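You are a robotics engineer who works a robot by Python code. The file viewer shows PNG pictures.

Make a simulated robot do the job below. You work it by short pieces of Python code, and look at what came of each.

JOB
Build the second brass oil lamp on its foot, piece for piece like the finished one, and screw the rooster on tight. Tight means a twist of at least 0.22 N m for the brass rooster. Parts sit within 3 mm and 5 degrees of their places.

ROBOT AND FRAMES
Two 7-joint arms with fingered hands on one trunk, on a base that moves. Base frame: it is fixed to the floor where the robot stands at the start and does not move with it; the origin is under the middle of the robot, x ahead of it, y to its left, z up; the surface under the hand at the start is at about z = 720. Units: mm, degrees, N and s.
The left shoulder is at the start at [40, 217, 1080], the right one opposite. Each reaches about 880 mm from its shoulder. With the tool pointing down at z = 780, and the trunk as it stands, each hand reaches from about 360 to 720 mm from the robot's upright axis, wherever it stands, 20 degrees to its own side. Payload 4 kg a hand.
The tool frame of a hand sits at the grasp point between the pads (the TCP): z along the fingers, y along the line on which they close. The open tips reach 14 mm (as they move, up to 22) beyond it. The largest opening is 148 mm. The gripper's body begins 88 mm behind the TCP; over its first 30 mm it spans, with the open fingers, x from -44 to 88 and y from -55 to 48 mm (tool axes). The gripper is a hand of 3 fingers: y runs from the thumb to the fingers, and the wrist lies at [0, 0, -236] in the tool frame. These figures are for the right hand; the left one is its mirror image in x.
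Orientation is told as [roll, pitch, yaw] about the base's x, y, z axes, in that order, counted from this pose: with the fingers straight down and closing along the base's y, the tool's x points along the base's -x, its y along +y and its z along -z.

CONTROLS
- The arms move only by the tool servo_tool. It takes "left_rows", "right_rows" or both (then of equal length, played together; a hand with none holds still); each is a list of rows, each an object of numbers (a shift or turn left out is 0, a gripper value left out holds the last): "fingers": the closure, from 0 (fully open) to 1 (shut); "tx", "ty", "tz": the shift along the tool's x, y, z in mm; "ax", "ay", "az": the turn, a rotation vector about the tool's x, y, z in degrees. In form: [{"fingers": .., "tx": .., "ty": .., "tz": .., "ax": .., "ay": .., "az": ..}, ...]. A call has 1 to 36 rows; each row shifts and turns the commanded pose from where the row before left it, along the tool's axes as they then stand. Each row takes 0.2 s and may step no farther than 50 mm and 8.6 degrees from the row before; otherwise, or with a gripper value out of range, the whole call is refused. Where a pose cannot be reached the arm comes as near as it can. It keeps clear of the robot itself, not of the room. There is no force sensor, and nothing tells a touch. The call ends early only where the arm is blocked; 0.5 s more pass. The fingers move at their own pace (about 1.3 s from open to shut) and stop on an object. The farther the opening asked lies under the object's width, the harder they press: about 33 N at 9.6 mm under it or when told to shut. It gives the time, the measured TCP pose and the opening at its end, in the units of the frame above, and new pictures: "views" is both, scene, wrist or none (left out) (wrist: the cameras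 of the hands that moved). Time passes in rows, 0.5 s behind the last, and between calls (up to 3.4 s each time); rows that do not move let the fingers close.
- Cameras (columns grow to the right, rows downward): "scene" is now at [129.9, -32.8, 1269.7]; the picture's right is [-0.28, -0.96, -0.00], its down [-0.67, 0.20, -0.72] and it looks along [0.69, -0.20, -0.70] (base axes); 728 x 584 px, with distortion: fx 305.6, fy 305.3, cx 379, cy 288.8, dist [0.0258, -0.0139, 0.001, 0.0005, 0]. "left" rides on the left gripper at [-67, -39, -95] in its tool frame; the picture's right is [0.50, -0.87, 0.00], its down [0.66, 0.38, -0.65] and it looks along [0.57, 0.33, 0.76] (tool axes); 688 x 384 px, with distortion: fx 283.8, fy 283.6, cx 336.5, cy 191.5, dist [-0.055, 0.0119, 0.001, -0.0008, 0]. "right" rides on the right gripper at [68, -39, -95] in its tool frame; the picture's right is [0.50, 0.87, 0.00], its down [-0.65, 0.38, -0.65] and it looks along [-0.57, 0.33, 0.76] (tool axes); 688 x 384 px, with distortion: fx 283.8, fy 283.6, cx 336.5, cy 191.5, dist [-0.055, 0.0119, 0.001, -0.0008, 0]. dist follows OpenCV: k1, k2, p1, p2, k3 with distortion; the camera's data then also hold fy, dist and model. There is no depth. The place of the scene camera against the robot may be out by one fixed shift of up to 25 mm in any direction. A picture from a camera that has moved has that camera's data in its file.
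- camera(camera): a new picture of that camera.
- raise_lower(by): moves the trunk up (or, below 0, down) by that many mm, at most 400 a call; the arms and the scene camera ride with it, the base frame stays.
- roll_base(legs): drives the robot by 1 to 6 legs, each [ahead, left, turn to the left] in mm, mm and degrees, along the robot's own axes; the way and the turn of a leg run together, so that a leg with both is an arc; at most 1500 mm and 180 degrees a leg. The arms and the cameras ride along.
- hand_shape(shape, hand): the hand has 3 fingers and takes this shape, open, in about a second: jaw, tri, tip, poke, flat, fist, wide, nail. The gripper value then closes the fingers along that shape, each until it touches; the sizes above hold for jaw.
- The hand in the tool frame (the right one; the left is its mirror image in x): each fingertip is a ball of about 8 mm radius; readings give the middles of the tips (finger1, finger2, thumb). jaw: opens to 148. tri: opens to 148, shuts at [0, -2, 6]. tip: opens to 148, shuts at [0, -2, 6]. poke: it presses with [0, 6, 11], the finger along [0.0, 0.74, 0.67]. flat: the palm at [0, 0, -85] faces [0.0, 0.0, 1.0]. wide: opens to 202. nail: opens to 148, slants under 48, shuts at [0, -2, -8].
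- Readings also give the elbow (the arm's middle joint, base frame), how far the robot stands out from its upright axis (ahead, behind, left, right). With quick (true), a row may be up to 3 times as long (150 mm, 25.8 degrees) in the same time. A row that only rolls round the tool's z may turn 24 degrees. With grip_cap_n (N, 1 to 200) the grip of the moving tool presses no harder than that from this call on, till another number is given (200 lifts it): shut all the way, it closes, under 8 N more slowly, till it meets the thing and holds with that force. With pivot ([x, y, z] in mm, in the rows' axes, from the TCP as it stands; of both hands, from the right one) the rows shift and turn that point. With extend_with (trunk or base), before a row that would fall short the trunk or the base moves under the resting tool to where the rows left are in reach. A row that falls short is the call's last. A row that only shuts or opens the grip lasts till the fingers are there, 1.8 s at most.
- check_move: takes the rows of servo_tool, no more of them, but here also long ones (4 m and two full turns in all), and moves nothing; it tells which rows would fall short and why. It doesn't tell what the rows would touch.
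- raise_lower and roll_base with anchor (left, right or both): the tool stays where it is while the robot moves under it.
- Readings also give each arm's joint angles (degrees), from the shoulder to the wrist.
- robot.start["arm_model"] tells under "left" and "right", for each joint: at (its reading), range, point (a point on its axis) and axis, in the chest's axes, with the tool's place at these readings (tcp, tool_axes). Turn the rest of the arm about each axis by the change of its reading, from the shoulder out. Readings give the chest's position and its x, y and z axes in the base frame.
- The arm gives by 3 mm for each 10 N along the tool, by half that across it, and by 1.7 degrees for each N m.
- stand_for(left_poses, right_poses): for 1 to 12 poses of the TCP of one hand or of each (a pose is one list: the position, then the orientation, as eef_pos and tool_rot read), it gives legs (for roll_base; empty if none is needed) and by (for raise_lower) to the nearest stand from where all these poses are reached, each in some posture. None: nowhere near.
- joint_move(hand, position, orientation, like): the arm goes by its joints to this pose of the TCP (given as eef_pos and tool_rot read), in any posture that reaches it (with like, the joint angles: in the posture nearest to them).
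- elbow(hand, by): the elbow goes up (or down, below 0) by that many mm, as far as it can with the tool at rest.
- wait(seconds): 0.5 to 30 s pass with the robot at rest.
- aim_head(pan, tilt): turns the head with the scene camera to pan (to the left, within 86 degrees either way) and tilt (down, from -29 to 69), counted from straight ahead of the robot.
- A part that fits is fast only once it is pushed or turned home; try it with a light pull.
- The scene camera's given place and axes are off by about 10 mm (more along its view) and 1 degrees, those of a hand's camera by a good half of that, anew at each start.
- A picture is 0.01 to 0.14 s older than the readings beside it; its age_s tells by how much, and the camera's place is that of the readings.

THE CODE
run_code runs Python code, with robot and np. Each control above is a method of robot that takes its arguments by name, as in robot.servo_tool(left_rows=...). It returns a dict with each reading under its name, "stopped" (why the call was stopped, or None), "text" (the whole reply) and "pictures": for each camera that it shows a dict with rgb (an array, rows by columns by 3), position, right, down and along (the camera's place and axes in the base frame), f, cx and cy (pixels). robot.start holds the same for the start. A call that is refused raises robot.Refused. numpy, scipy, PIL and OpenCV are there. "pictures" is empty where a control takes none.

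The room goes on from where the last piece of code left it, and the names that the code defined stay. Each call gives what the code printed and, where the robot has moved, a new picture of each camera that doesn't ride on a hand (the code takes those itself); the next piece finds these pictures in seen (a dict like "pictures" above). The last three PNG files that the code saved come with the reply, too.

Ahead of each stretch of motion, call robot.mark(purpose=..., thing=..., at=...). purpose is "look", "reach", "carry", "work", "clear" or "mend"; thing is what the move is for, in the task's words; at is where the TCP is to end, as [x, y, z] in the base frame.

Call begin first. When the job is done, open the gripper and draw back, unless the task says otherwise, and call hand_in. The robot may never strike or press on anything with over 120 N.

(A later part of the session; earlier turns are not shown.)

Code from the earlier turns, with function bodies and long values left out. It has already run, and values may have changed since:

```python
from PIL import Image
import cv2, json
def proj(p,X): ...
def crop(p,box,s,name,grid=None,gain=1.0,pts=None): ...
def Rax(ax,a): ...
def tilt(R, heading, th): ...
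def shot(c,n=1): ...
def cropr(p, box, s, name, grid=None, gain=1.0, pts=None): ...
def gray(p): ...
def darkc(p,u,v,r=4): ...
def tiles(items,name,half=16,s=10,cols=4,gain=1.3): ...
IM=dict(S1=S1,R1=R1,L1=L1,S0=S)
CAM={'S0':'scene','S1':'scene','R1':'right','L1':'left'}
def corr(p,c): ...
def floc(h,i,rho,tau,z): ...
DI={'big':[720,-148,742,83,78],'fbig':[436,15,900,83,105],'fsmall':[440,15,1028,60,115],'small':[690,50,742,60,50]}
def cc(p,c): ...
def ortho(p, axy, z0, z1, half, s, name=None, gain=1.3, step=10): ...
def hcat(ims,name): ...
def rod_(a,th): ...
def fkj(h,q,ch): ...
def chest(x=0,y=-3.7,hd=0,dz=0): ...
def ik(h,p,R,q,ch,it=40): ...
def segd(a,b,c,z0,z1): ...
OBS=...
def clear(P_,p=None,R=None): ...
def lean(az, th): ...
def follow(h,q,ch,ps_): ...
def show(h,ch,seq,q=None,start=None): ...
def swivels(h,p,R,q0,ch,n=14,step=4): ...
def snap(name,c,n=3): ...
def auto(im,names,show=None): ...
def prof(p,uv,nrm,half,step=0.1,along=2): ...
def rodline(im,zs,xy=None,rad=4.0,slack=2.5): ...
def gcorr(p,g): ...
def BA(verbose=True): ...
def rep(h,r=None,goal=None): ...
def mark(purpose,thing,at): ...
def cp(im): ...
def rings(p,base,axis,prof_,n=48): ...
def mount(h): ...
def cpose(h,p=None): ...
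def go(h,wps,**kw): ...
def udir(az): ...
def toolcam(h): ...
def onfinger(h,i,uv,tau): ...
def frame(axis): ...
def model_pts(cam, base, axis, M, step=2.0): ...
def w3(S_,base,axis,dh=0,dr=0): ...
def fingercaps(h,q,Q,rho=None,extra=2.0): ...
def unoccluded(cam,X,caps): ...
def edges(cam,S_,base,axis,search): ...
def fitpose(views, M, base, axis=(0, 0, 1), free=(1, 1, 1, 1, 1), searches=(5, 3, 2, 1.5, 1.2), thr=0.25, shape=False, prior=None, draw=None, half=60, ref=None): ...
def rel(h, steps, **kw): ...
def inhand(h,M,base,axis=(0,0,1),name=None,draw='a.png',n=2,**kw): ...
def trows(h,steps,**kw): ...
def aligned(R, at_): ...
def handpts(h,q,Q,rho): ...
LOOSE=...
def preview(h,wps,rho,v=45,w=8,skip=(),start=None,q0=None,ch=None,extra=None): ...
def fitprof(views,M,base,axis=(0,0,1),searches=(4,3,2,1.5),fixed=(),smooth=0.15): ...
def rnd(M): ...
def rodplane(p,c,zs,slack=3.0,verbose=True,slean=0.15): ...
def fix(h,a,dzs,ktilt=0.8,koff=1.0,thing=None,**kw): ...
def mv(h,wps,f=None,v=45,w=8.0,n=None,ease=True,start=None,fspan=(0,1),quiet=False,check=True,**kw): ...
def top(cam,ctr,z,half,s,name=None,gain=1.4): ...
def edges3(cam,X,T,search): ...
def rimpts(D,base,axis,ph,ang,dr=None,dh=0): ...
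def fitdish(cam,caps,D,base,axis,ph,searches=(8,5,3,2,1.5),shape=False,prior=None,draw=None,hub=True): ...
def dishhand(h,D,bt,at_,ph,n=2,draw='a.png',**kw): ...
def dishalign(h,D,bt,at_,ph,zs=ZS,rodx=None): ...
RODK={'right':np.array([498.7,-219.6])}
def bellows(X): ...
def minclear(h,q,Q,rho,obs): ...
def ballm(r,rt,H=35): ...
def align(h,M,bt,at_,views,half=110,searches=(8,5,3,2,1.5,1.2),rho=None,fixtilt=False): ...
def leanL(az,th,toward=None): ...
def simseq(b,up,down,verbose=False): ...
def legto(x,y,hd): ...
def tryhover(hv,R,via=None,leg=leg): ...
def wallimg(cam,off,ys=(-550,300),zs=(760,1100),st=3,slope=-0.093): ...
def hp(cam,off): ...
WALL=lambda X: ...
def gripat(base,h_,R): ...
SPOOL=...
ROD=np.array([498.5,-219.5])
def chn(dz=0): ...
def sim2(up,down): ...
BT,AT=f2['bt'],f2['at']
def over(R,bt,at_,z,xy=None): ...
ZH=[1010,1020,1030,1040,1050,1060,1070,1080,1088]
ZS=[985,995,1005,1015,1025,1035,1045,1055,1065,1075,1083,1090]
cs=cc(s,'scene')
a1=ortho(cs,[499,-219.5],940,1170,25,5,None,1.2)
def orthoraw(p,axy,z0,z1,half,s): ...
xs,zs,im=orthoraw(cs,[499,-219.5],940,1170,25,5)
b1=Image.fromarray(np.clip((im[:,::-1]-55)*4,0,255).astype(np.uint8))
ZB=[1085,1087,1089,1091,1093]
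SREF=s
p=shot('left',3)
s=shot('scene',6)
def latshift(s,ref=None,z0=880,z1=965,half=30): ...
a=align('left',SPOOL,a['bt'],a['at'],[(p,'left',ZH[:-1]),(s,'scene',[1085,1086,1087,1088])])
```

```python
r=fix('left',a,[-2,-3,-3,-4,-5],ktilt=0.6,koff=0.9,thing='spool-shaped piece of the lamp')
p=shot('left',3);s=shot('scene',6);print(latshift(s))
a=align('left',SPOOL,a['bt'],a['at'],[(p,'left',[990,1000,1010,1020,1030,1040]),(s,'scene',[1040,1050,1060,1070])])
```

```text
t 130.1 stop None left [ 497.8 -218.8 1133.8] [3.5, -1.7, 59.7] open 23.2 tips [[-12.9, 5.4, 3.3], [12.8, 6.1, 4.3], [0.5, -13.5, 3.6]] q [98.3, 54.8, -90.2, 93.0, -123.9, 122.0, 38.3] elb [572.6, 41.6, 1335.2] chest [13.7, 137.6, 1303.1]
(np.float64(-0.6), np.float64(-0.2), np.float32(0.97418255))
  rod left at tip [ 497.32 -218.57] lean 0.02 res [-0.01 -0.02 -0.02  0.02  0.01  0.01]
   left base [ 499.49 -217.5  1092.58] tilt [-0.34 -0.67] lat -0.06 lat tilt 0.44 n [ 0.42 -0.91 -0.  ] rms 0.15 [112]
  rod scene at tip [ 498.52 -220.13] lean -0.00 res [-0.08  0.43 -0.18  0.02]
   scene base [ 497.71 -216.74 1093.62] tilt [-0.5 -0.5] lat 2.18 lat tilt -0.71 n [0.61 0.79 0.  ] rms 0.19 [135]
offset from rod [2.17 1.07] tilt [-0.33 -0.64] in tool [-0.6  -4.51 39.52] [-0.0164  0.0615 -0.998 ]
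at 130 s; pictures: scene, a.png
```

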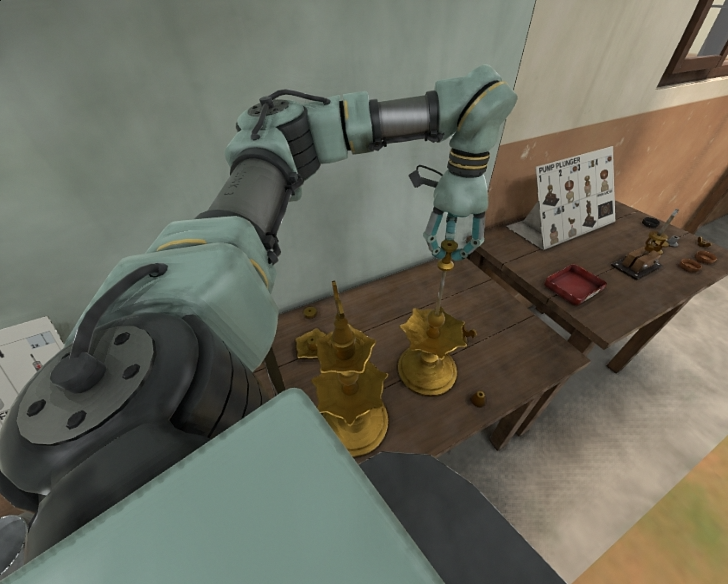

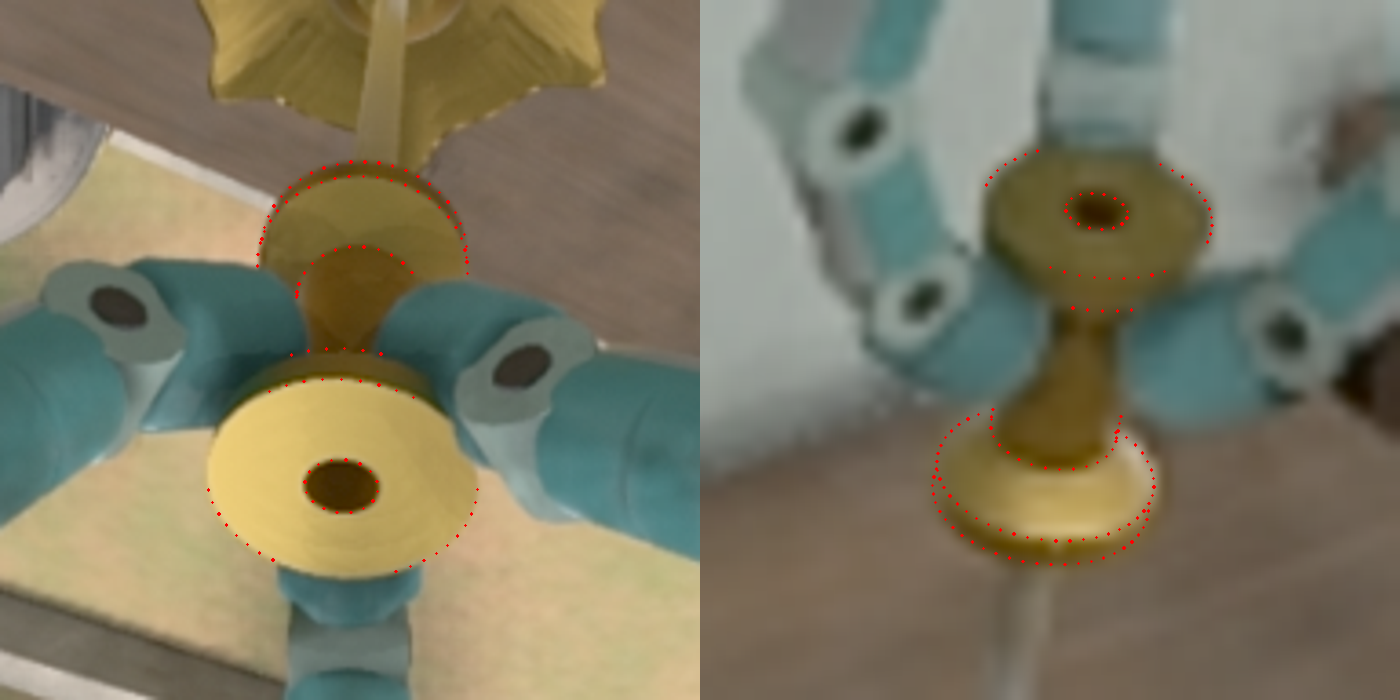

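```python
q,Q=cpose('left');D=1022.5-q[2];print(q,D)
k=np.array([7,13,19,22,22,16,9,4.]);k/=k.sum()
mark('carry','spool-shaped piece of the lamp',q+[0,0,D])
r=rel('left',[(np.array([-0.7 if i==0 else 0,-0.4 if i==0 else 0,D*x]),None) for i,x in enumerate(k)])
q,Q=cpose('left');f2=inhand('left',SPOOL,q+Q@a['bt'],Q@a['at'],searches=(6,4,3,2,1.5),n=2)
Image.fromarray(f2['p']['rgb']).resize((1376,768),Image.LANCZOS).save('l.png')
s=shot('scene',4);print(latshift(s,z0=860,z1=930));crop(s,(390,190,500,400),5,'b.png',None,1.4)
```

```text
[ 496.82871722 -217.99701512 1132.26038518] -109.760385176726
t 132.1 stop None left [ 497.7 -218.5 1023.4] [3.5, -1.7, 59.7] open 22.8 tips [[-12.9, 5.4, 3.3], [12.2, 7.5, 3.4], [0.5, -13.5, 3.6]] q [83.7, 55.1, -88.2, 93.8, -125.4, 108.1, 45.6] elb [572.7, 40.8, 1275.1] chest [14.0, 137.7, 1303.1]
  cam-pose [ 496.5 -218.2 1022.8] moved [  -0.3   -0.2 -109.4]
base [ 498.89 -217.64  983.42] tilt [ 0.28 -0.52] in tool [-0.43 -4.16 39.26] [-0.0266  0.0515 -0.9983] sd [0.07 0.05 0.14 0.08 0.09] rms 0.13 [104]
(np.float64(-0.2), np.float64(-0.2), np.float32(0.9817247))
at 132 s; pictures: scene, a.png, l.png, b.png
```

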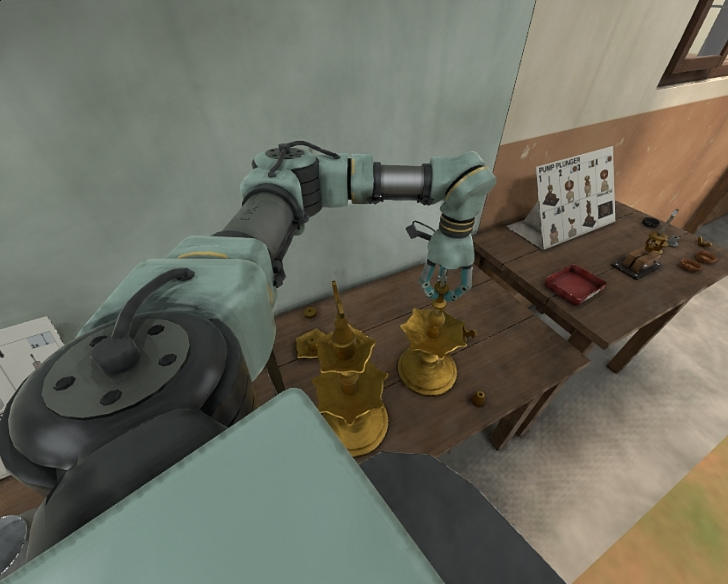

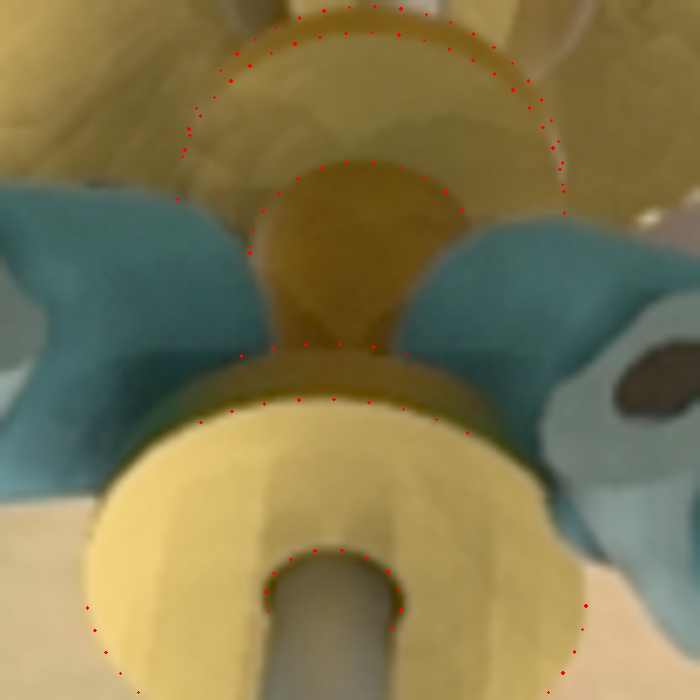

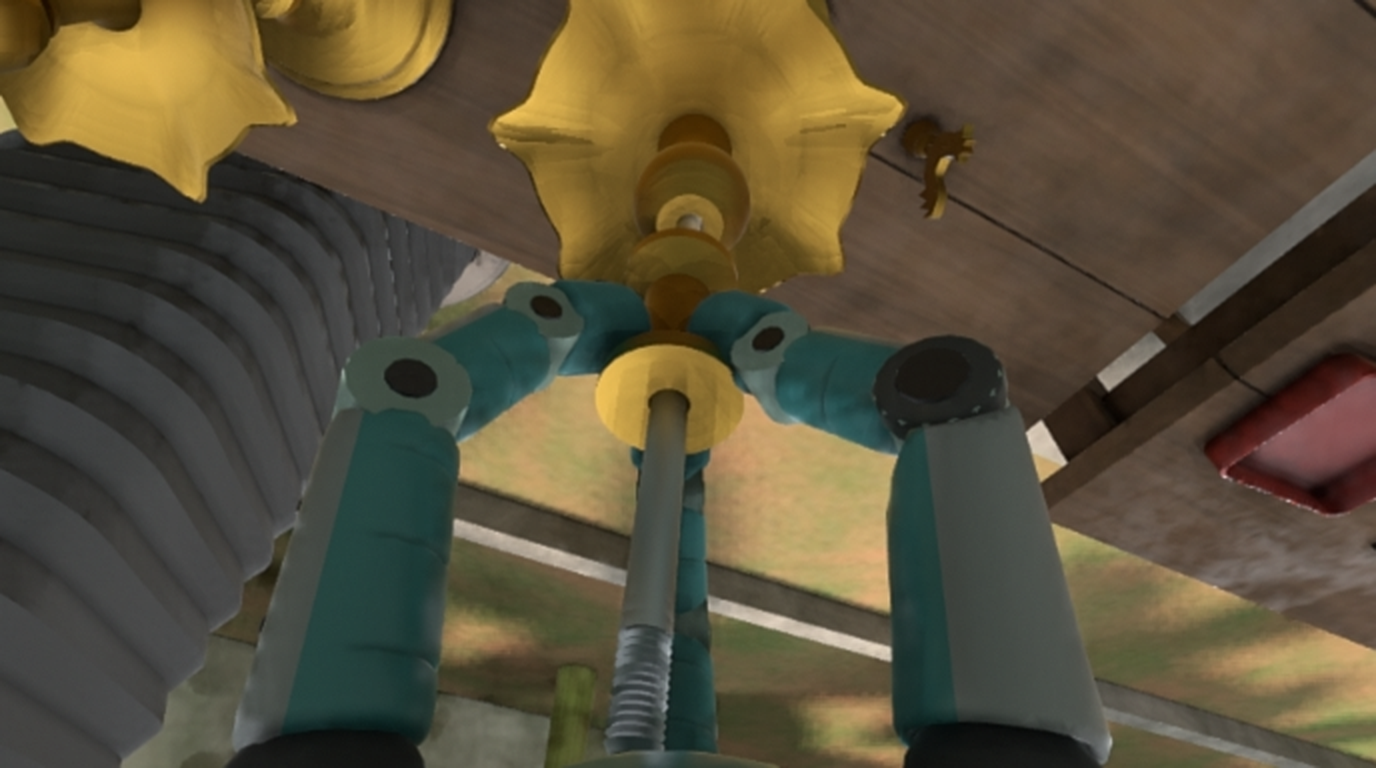

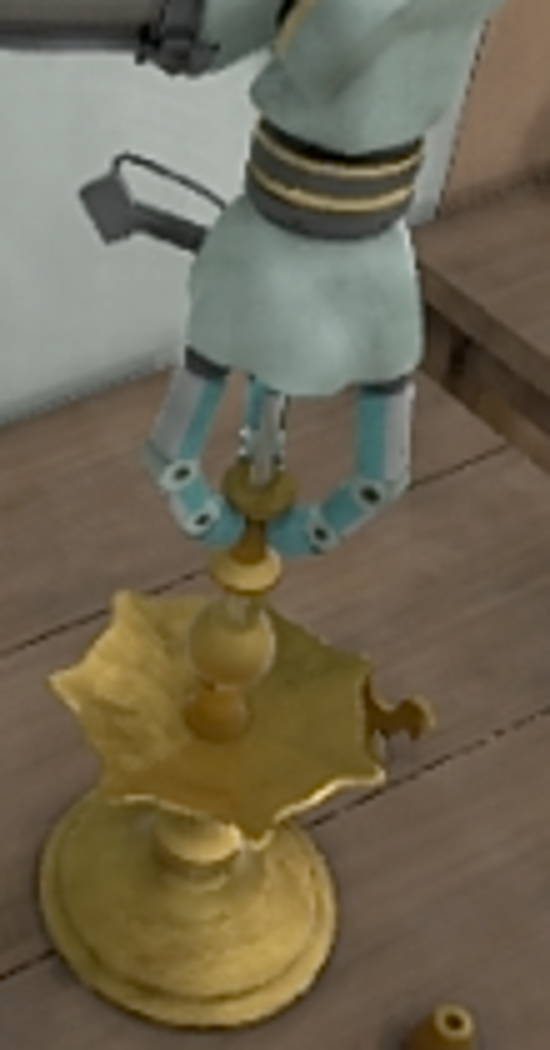

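```python
IM['L_thread']=shot('left',4);CAM['L_thread']='left'
mark('clear','spool-shaped piece of the lamp',cpose('left')[0])
r=trows('left',[((0,0,0),x) for x in(0.83,0.80,0.775,0.75,0.72,0.66)])
f2=inhand('left',SPOOL,[498.5,-218,951],searches=(8,6,4,3,2,1.5),n=3,free=(1,1,1,0,0))
Image.fromarray(f2['p']['rgb']).resize((1376,768),Image.LANCZOS).save('l.png')
```

```text
t 134.0 stop None left [ 497.2 -218.5 1023.1] [3.5, -1.7, 59.7] open 50.8 tips [[-28.5, 16.1, 6.1], [27.5, 17.0, 5.9], [0.7, -32.9, 6.0]] q [83.6, 55.1, -88.2, 93.8, -125.4, 108.0, 45.6] elb [571.2, 40.0, 1272.7] chest [13.6, 137.6, 1303.1]
base [ 499.45 -217.58  951.74] tilt [0. 0.] in tool [ 0.14 -6.92 70.44] [-0.032   0.061  -0.9976] sd [0.08 0.04 0.16] rms 0.17 [159]
at 134 s; pictures: scene, a.png, l.png
```

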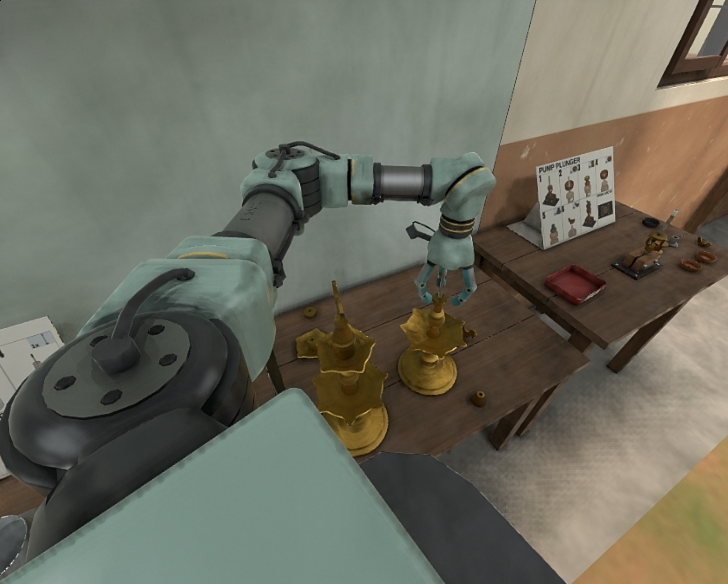

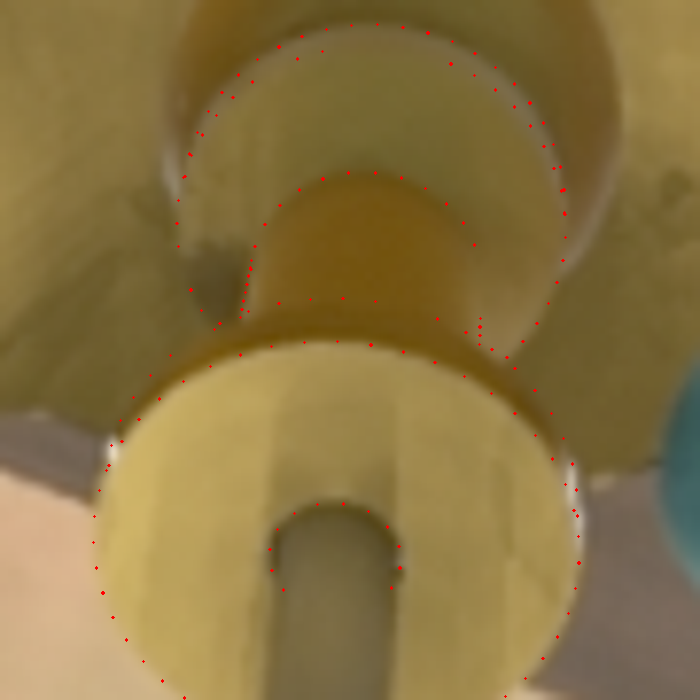

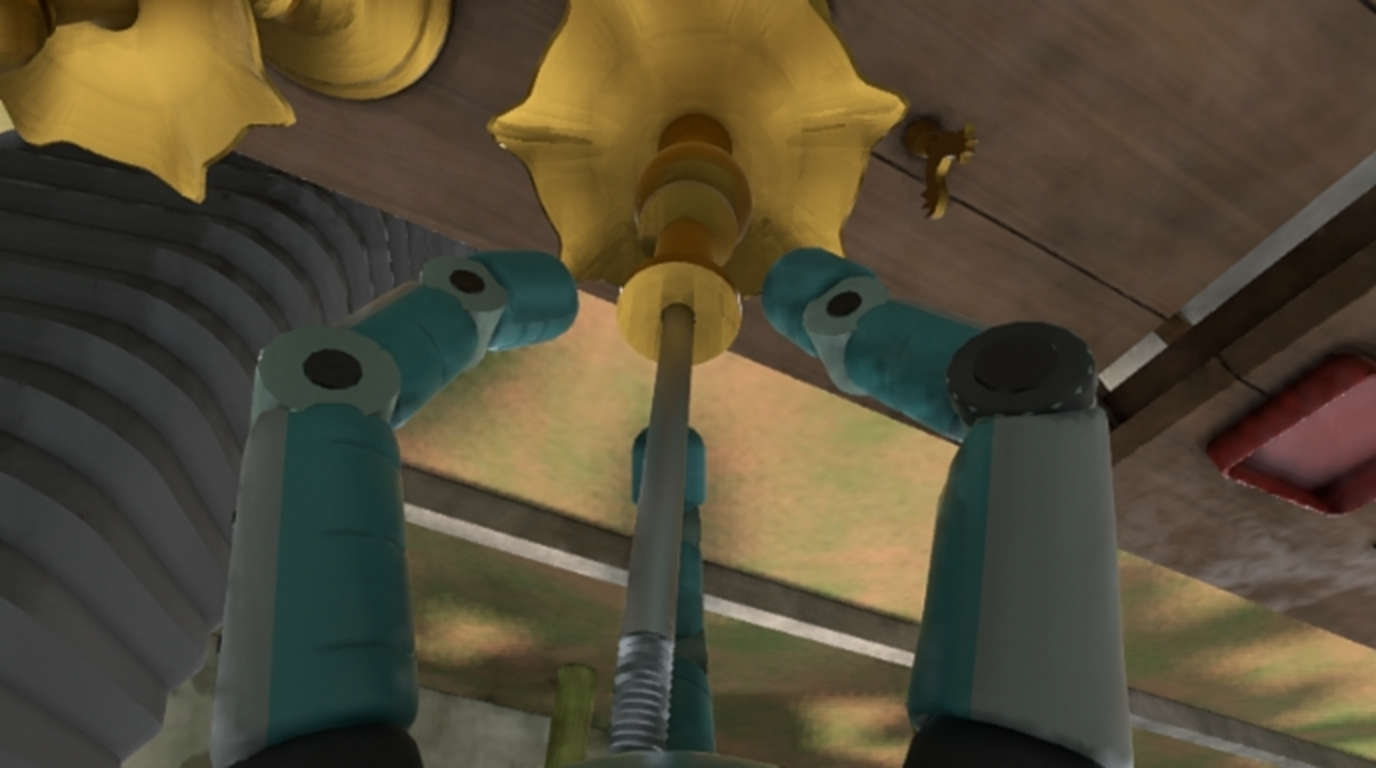

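```python
p=shot('left',5);IM['L_thread2']=p;CAM['L_thread2']='left';c=cc(p,'left')
P0=rodplane(p,'left',[1015,1025,1035,1045,1055,1065,1075],slean=1.0)[0]
RODK['left']=np.array([499.0,-217.9])
t1=ortho(c,RODK['left'],1078,1108,10,25,None,1.3,2)
print(DI.keys() if hasattr(DI,'keys') else DI)
c1=cc(IM['L_h1'],'left');c2=cc(IM['L_h2'],'left')
t2=crop(c1,(380,25,520,140),6,None,None,1.4);hcat([t1,t2],'a.png')
ortho(cc(IM['Lside'],'left'),[696.6,57.5],705,775,70,8,'b.png',1.6,5)
```

```text
rod left at tip [ 497.55 -219.03] lean 0.00 res [-0.12 -0.07 -0.02  0.    0.09  0.12  0.13]
dict_keys(['big', 'fbig', 'fsmall', 'small'])
at 134 s; pictures: a.png, b.png
```

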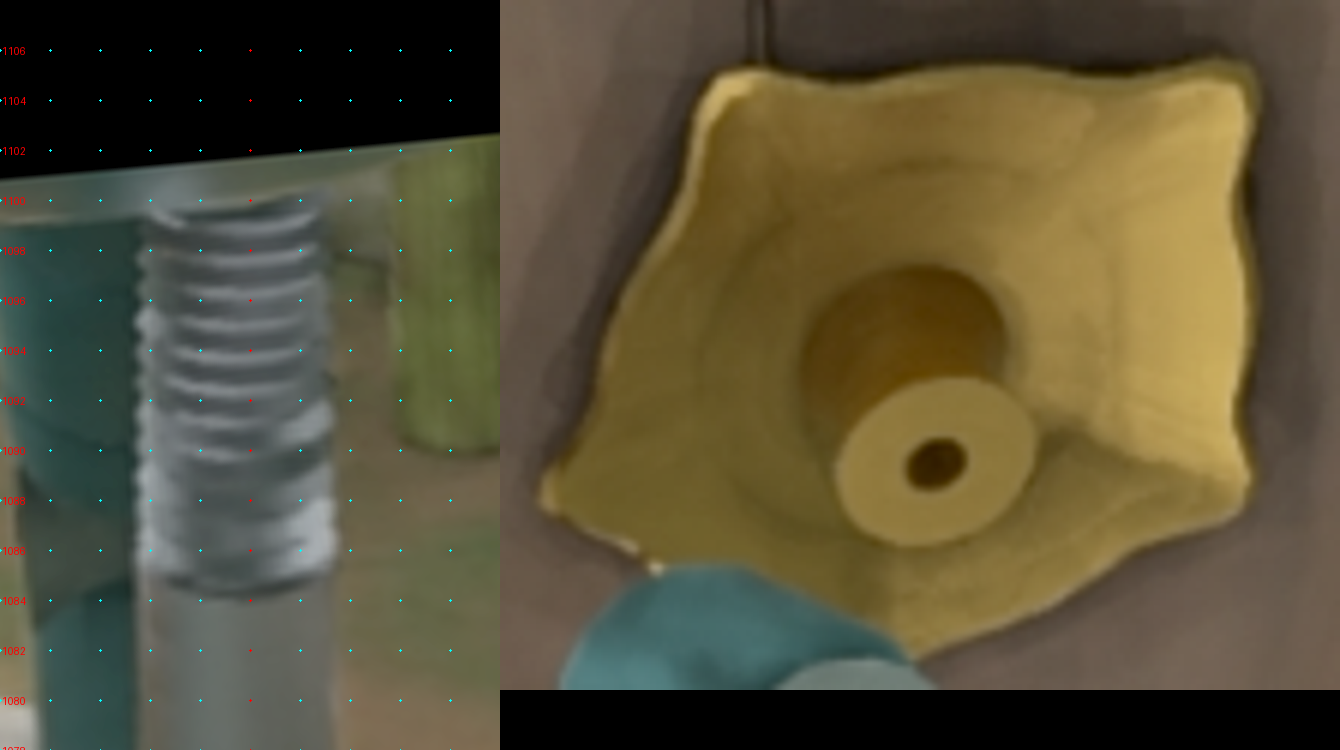

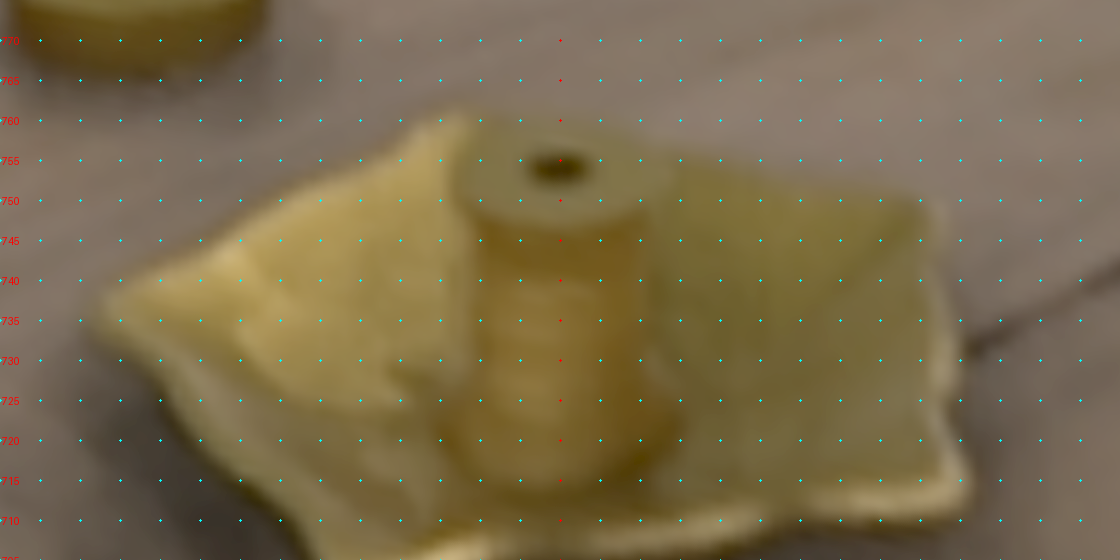

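```python
HUB2=dict(prof=[(3,15.5),(4.8,15.5),(12,10.5),(29,10.5),(34,13.8),(35.5,13.8)],circ=[(35.5,13.8),(35.5,4.25),(4.8,15.5)],limb=[(13,29)])
SM=dict(n=5,psi=[0,2.5,5,9,13,17,22,28,36],r=[59,58,56,53,50.5,49.2,48.6,48.4,48.4],h=15,hub=HUB2)
for nm in('L_h1','L_h2'):
    p=IM[nm];c=cc(p,'left');q,Q=cpose('left',p);caps=fingercaps('left',q,Q,37)
    g=fitpose([(c,caps)],HUB2,[696.6,57,720],free=(1,1,0,0,0),searches=(6,4,3,2,1.5));print(g['base'].round(2),g['rms'])
    g=fitpose([(c,caps)],HUB2,g['base'],free=(1,1,0,0,0),searches=(2,1.5),shape=True);print(g['base'].round(2),g['rms'],np.round(g['M']['circ'],2).tolist())
    d=fitdish(c,caps,SM,g['base'],[0,0,1],48.3,shape=True,searches=(6,4,3,2,1.5),draw='a.png' if nm=='L_h1' else 'b.png');print(round(d['ph'],1),np.round(d['D']['r'],1),round(d['D']['h'],1),d['rms'],d['n'])
    if nm=='L_h1': d1=d
print(DI['small'],DI['fsmall'])
```

```text
[695.7   58.99 720.  ] 0.21007282116751222
[695.64  58.88 720.  ] 0.10583533236382799 [[35.5, 13.92], [35.68, 4.19], [4.18, 15.96]]
48.3 [60.1 59.2 57.6 54.2 51.4 49.8 49.4 49.1 49.3] 13.5 0.2390743267875225 (184, 101)
[694.01  59.88 720.  ] 0.21143099327414655
[693.99  59.76 720.  ] 0.10002716522452243 [[35.5, 13.96], [35.68, 4.21], [4.15, 15.77]]
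48.0 [59.7 59.2 57.6 54.2 51.5 50.2 49.9 49.2 49.4] 13.9 0.25946459833364355 (208, 96)
[696.59096293  56.58702837 735.71336751  59.39652021  48.23625814] [ 438.76466701   15.87958514 1019.6834449    59.31815647  120.09652636]
at 134 s; pictures: a.png, b.png
```

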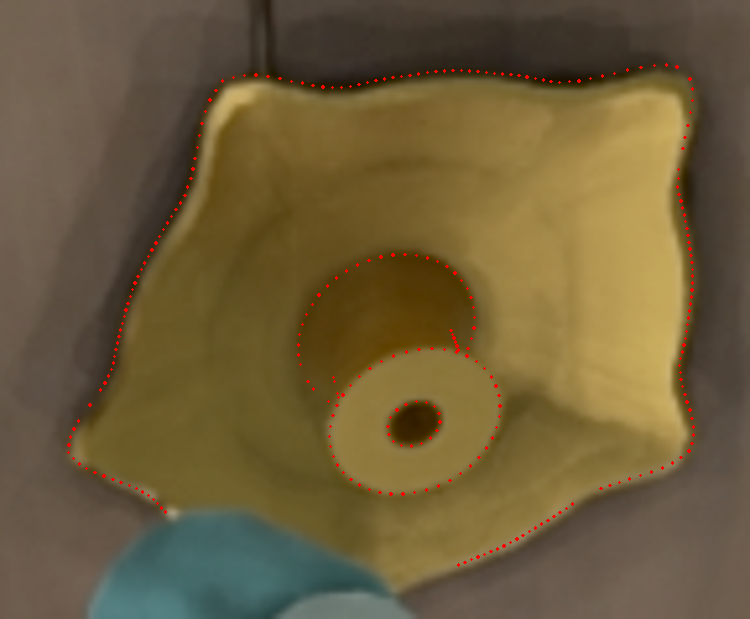

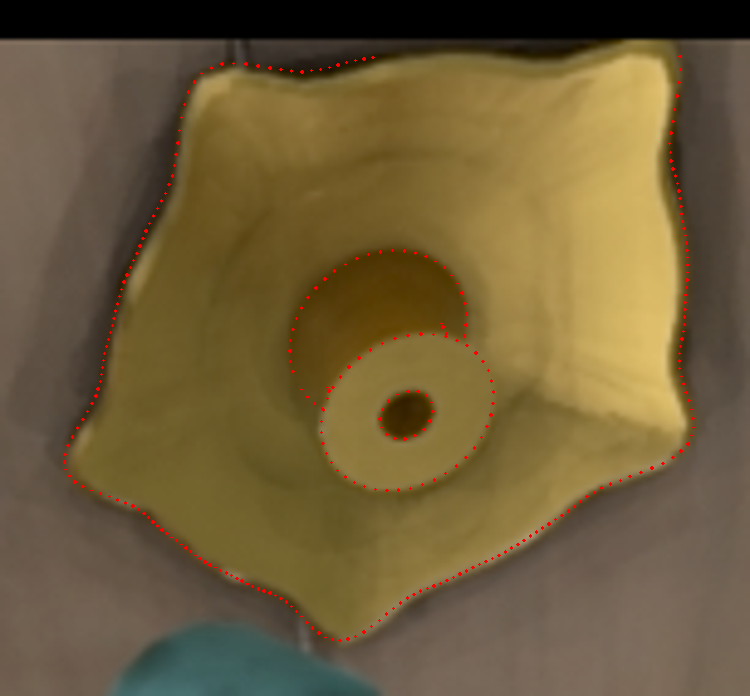

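```python
HUB2=dict(prof=[(3,15.9),(4.2,15.9),(12,10.5),(29,10.5),(34,13.95),(35.5,13.95)],circ=[(35.5,13.95),(35.5,4.2),(4.2,15.9)],limb=[(13,29)])
SM=dict(d1['D']);SM['hub']=HUB2
LOOSE.pop('spool',None);OBS['rod']=[(RODK['left'],)+tuple(x[1:]) for x in OBS['rod']]+[(RODK['left'],16,951,1003)]
SD=np.array([695.3,58.8,720.]);RD=lean(-78,0);G=gripat(SD,25,RD);pre=G+[0,0,32]
q,Q=cpose('left')
wps=[(q+[0,35,8],Q),(q+[12,75,8],lean(-34,2)),(np.array([600,-50,965.]),lean(-52,0)),(np.array([682,42,845.]),lean(-73,0)),(pre,RD)]
j=preview('left',wps,33,v=40)
```

```text
0 [ 496. -199. 1028.] hand {'rod': 10} low 1011 arm {'rod': 51, 'fin': 67} q [  84   58  -88   98 -125  109   46] e0
1 [ 501. -161. 1030.] hand {'rod': 16} low 1013 arm {'rod': 63} q [  83   65  -88  106 -126  108   47] e0
2 [ 518. -126. 1028.] hand {'rod': 41} low 1011 arm {} q [  83   71  -88  111 -125  105   41] e0
3 [ 543.  -99. 1013.] hand {} low 997 arm {} q [  81   76  -89  111 -125  101   34] e0
4 [569. -78. 993.] hand {} low 977 arm {} q [  79   80  -91  109 -124   96   26] e0
5 [594. -56. 971.] hand {} low 955 arm {} q [  76   83  -92  107 -123   90   19] e0
6 [616. -33. 948.] hand {} low 933 arm {} q [  73   85  -94  104 -121   84   12] e0
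7 [637. -10. 924.] hand {} low 909 arm {} q [  70   86  -96  100 -118   77    5] e0
8 [656.  12. 898.] hand {} low 882 arm {} q [  67   87  -98   95 -114   70   -3] e0
9 [673.  31. 868.] hand {} low 852 arm {} q [  64   86 -100   89 -109   62  -10] e0
10 [685.  46. 834.] hand {} low 818 arm {} q [  60   83 -103   83 -103   55  -17] e0
11 [693.  56. 796.] hand {'small': 25} low 781 arm {} q [  55   80 -105   76  -96   48  -24] e0
12 [695.  59. 783.] hand {'small': 11} low 767 arm {} q [  53   78 -105   73  -93   45  -26] e0
at 134 s; pictures: none, as the robot has not moved
```

```python
mark('reach','small dish of the lamp',G)
r=go('left',wps,v=40)
q,Q=cpose('left')
fd=dishhand('left',SM,Q.T@(SD-q),Q.T@[0,0,1],48.2,n=3,searches=(12,8,5,3,2,1.5))
Image.fromarray(fd['p']['rgb']).resize((1376,768),Image.LANCZOS).save('l.png');IM['L_sd']=fd['p'];CAM['L_sd']='left'
```

```text
t 137.2 stop None left [695.2  59.9 783.3] [-0.2, 0.0, 12.1] open 50.9 tips [[-28.5, 16.1, 6.1], [29.5, 17.2, 6.4], [0.7, -32.9, 6.0]] q [49.0, 78.1, -99.8, 73.5, -94.4, 46.1, -25.7] elb [588.9, 214.9, 1230.7] chest [14.4, 139.8, 1304.4]
  cam-pose [695.3  60.9 782.3] err [ 0.   2.1 -0.7] [ 0.01 -0.04  0.04]
base [695.38  59.52 718.71] tilt [ 0.41 -0.17] phase 48.5 in tool [ 0.27 -1.34 63.54] [-0.0071 -0.0044 -1.    ] rms 0.20 (181, 101)
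at 137 s; pictures: scene, a.png, l.png
```

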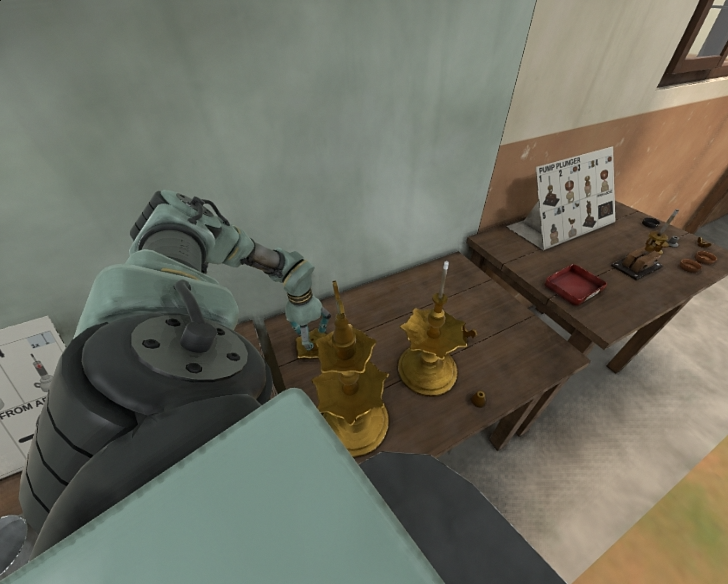

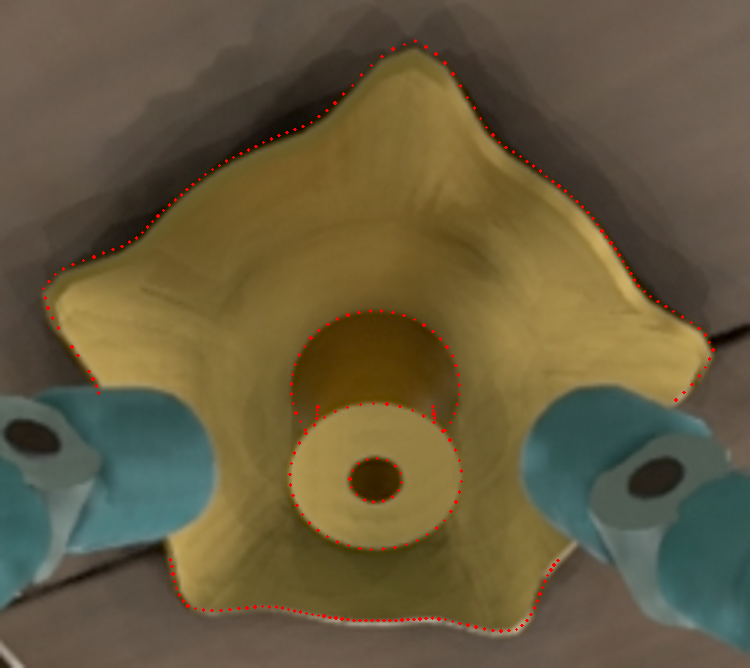

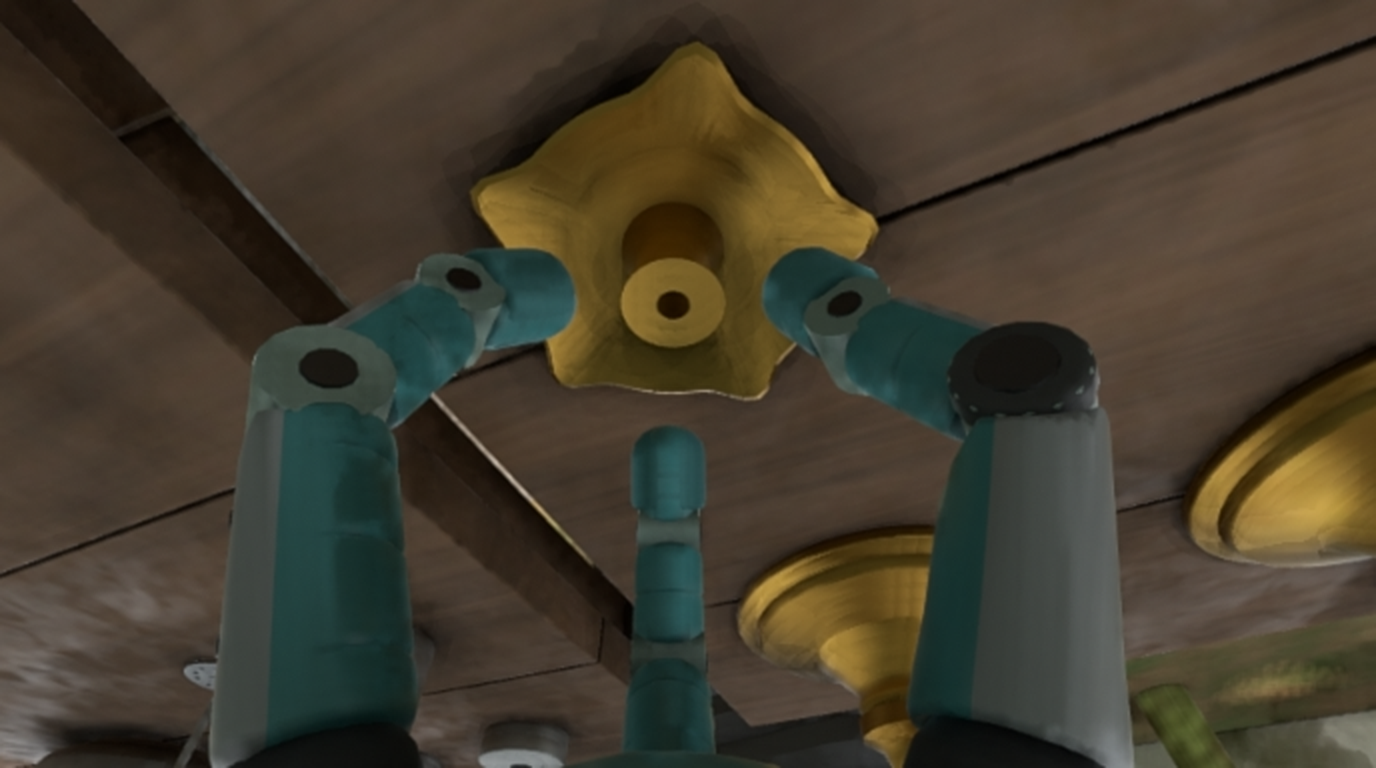

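```python
mark('reach','small dish of the lamp',G)
r=trows('left',[((0.1,-0.3,12),0.67),((0,-0.3,13),0.69),((0,0,7.5),0.71),((0,0,0),0.72)])
q,Q=cpose('left');fd=dishhand('left',SM,fd['bt']-[0,0,32.5],fd['at'],48.4,n=2)
if np.hypot(*(fd['bt'][:2]-[0,-0.7]))<2.2:
    d=fd['bt']-[0,-0.7,30.8]
    r=trows('left',[((d[0]*.7,d[1]*.7,np.clip(d[2],-2,2)),0.75),((0,0,0),1.0)],grip_cap_n=7)
    r=trows('left',[((0,0,0),1.0)],grip_cap_n=15)
    fd=dishhand('left',SM,fd['bt']-d,fd['at'],48.4,n=2,searches=(12,8,5,3,2,1.5))
Image.fromarray(fd['p']['rgb']).resize((1376,768),Image.LANCZOS).save('l.png')
```

```text
t 138.7 stop None left [694.7  56.1 750.7] [-0.2, 0.0, 12.2] open 40.9 tips [[-25.6, 14.0, 6.5], [25.4, 15.0, 6.1], [-0.4, -28.5, 6.2]] q [49.0, 73.3, -104.8, 67.3, -87.3, 41.4, -28.1] elb [588.4, 190.4, 1207.1] chest [15.1, 140.1, 1301.8]
base [695.57  59.77 719.07] tilt [ 0.41 -0.54] phase 48.1 in tool [-0.67  2.6  30.75] [-0.0065 -0.0126 -0.9999] rms 0.28 (165, 103)
at 139 s; pictures: scene, a.png, l.png
```

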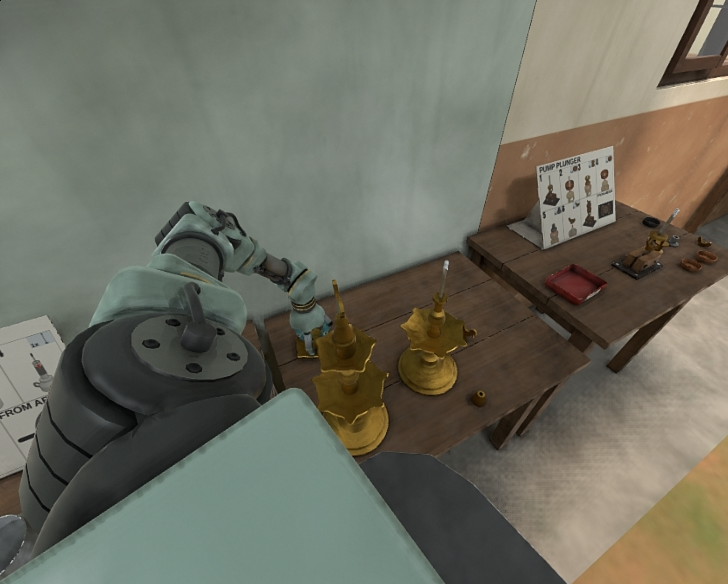

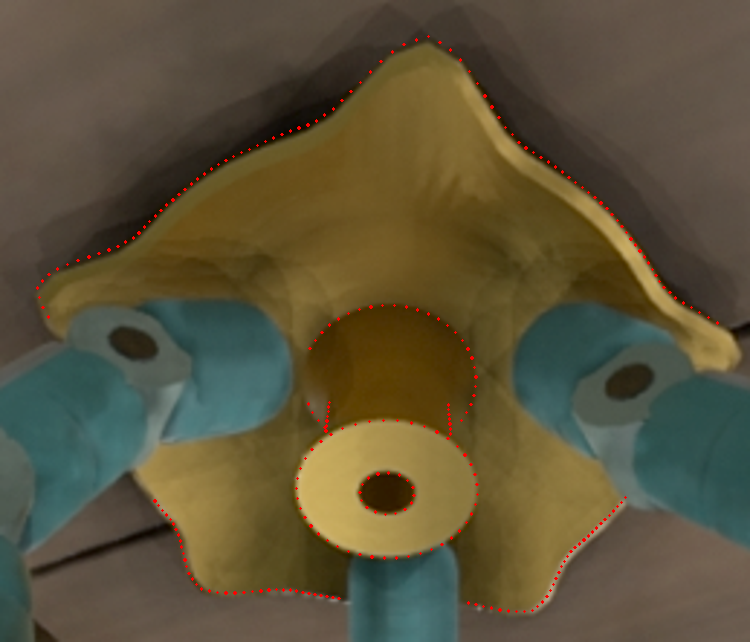

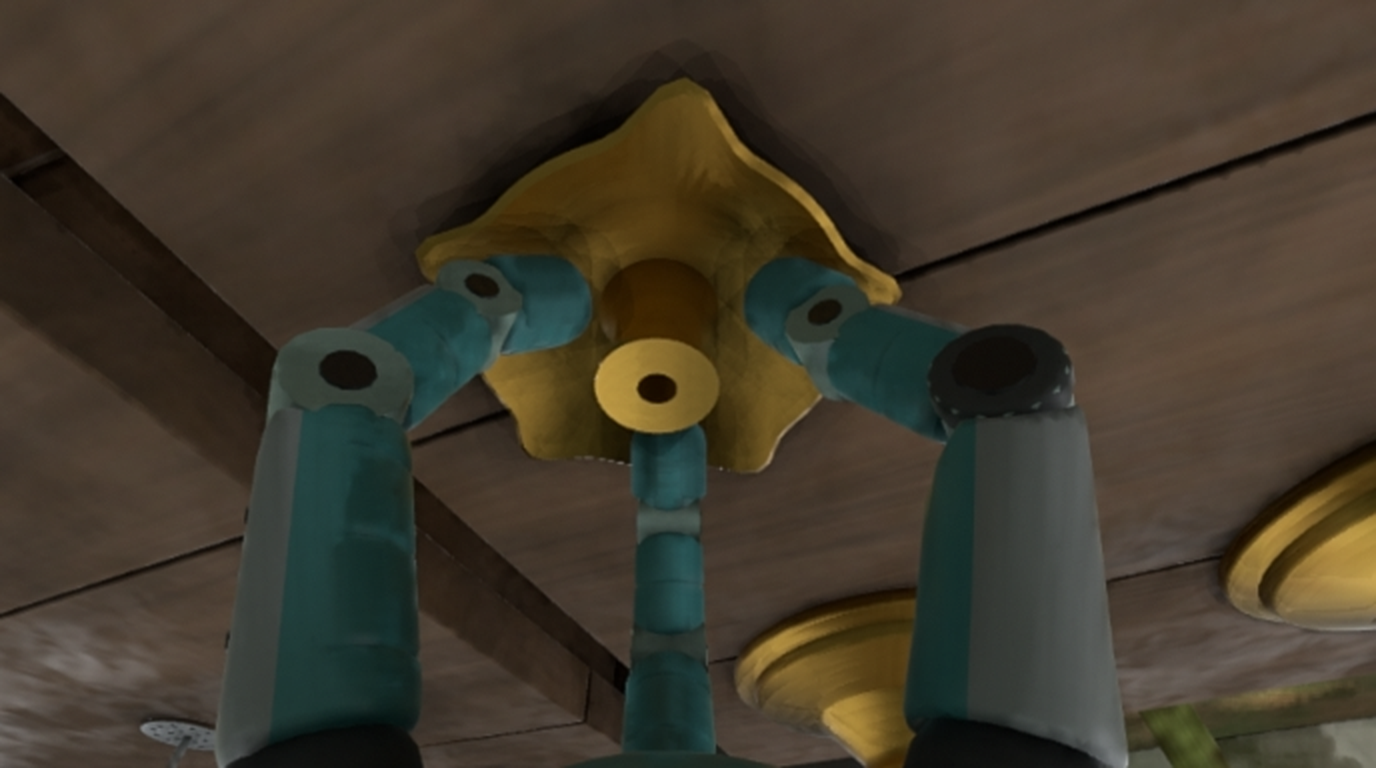

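```python
r=trows('left',[((-0.7,2.9,0),0.75),((0,0,0),1.0)],grip_cap_n=7)
r=trows('left',[((0,0,0),1.0)],grip_cap_n=15)
fd=dishhand('left',SM,np.array([0,-0.5,30.]),np.array([0,0,-1.]),48.2,n=2,searches=(12,8,5,3,2,1.5))
Image.fromarray(fd['p']['rgb']).resize((1376,768),Image.LANCZOS).save('l.png')
```

```text
t 140.4 stop None left [695.7  59.7 750.6] [0.0, 0.0, 12.1] open 17.4 tips [[-14.6, 8.1, 5.9], [14.0, 8.7, 6.1], [-0.2, -18.0, 5.8]] q [48.7, 73.6, -104.7, 67.3, -86.9, 41.2, -28.5] elb [588.4, 192.8, 1207.4] chest [15.2, 140.2, 1301.7]
t 141.6 stop None left [695.3  59.2 750.5] [0.0, 0.0, 12.0] open 18.8 tips [[-14.0, 8.0, 5.4], [13.3, 8.4, 5.8], [0.4, -16.4, 5.7]] q [48.7, 73.6, -104.7, 67.4, -87.0, 41.2, -28.4] elb [588.4, 192.8, 1207.4] chest [15.4, 140.2, 1301.7]
base [694.6   59.12 719.73] tilt [ 0.27 -0.73] phase 47.3 in tool [ 0.42 -0.47 29.91] [-0.0018 -0.0152 -0.9999] rms 0.36 (152, 51)
at 142 s; pictures: scene, a.png, l.png
```

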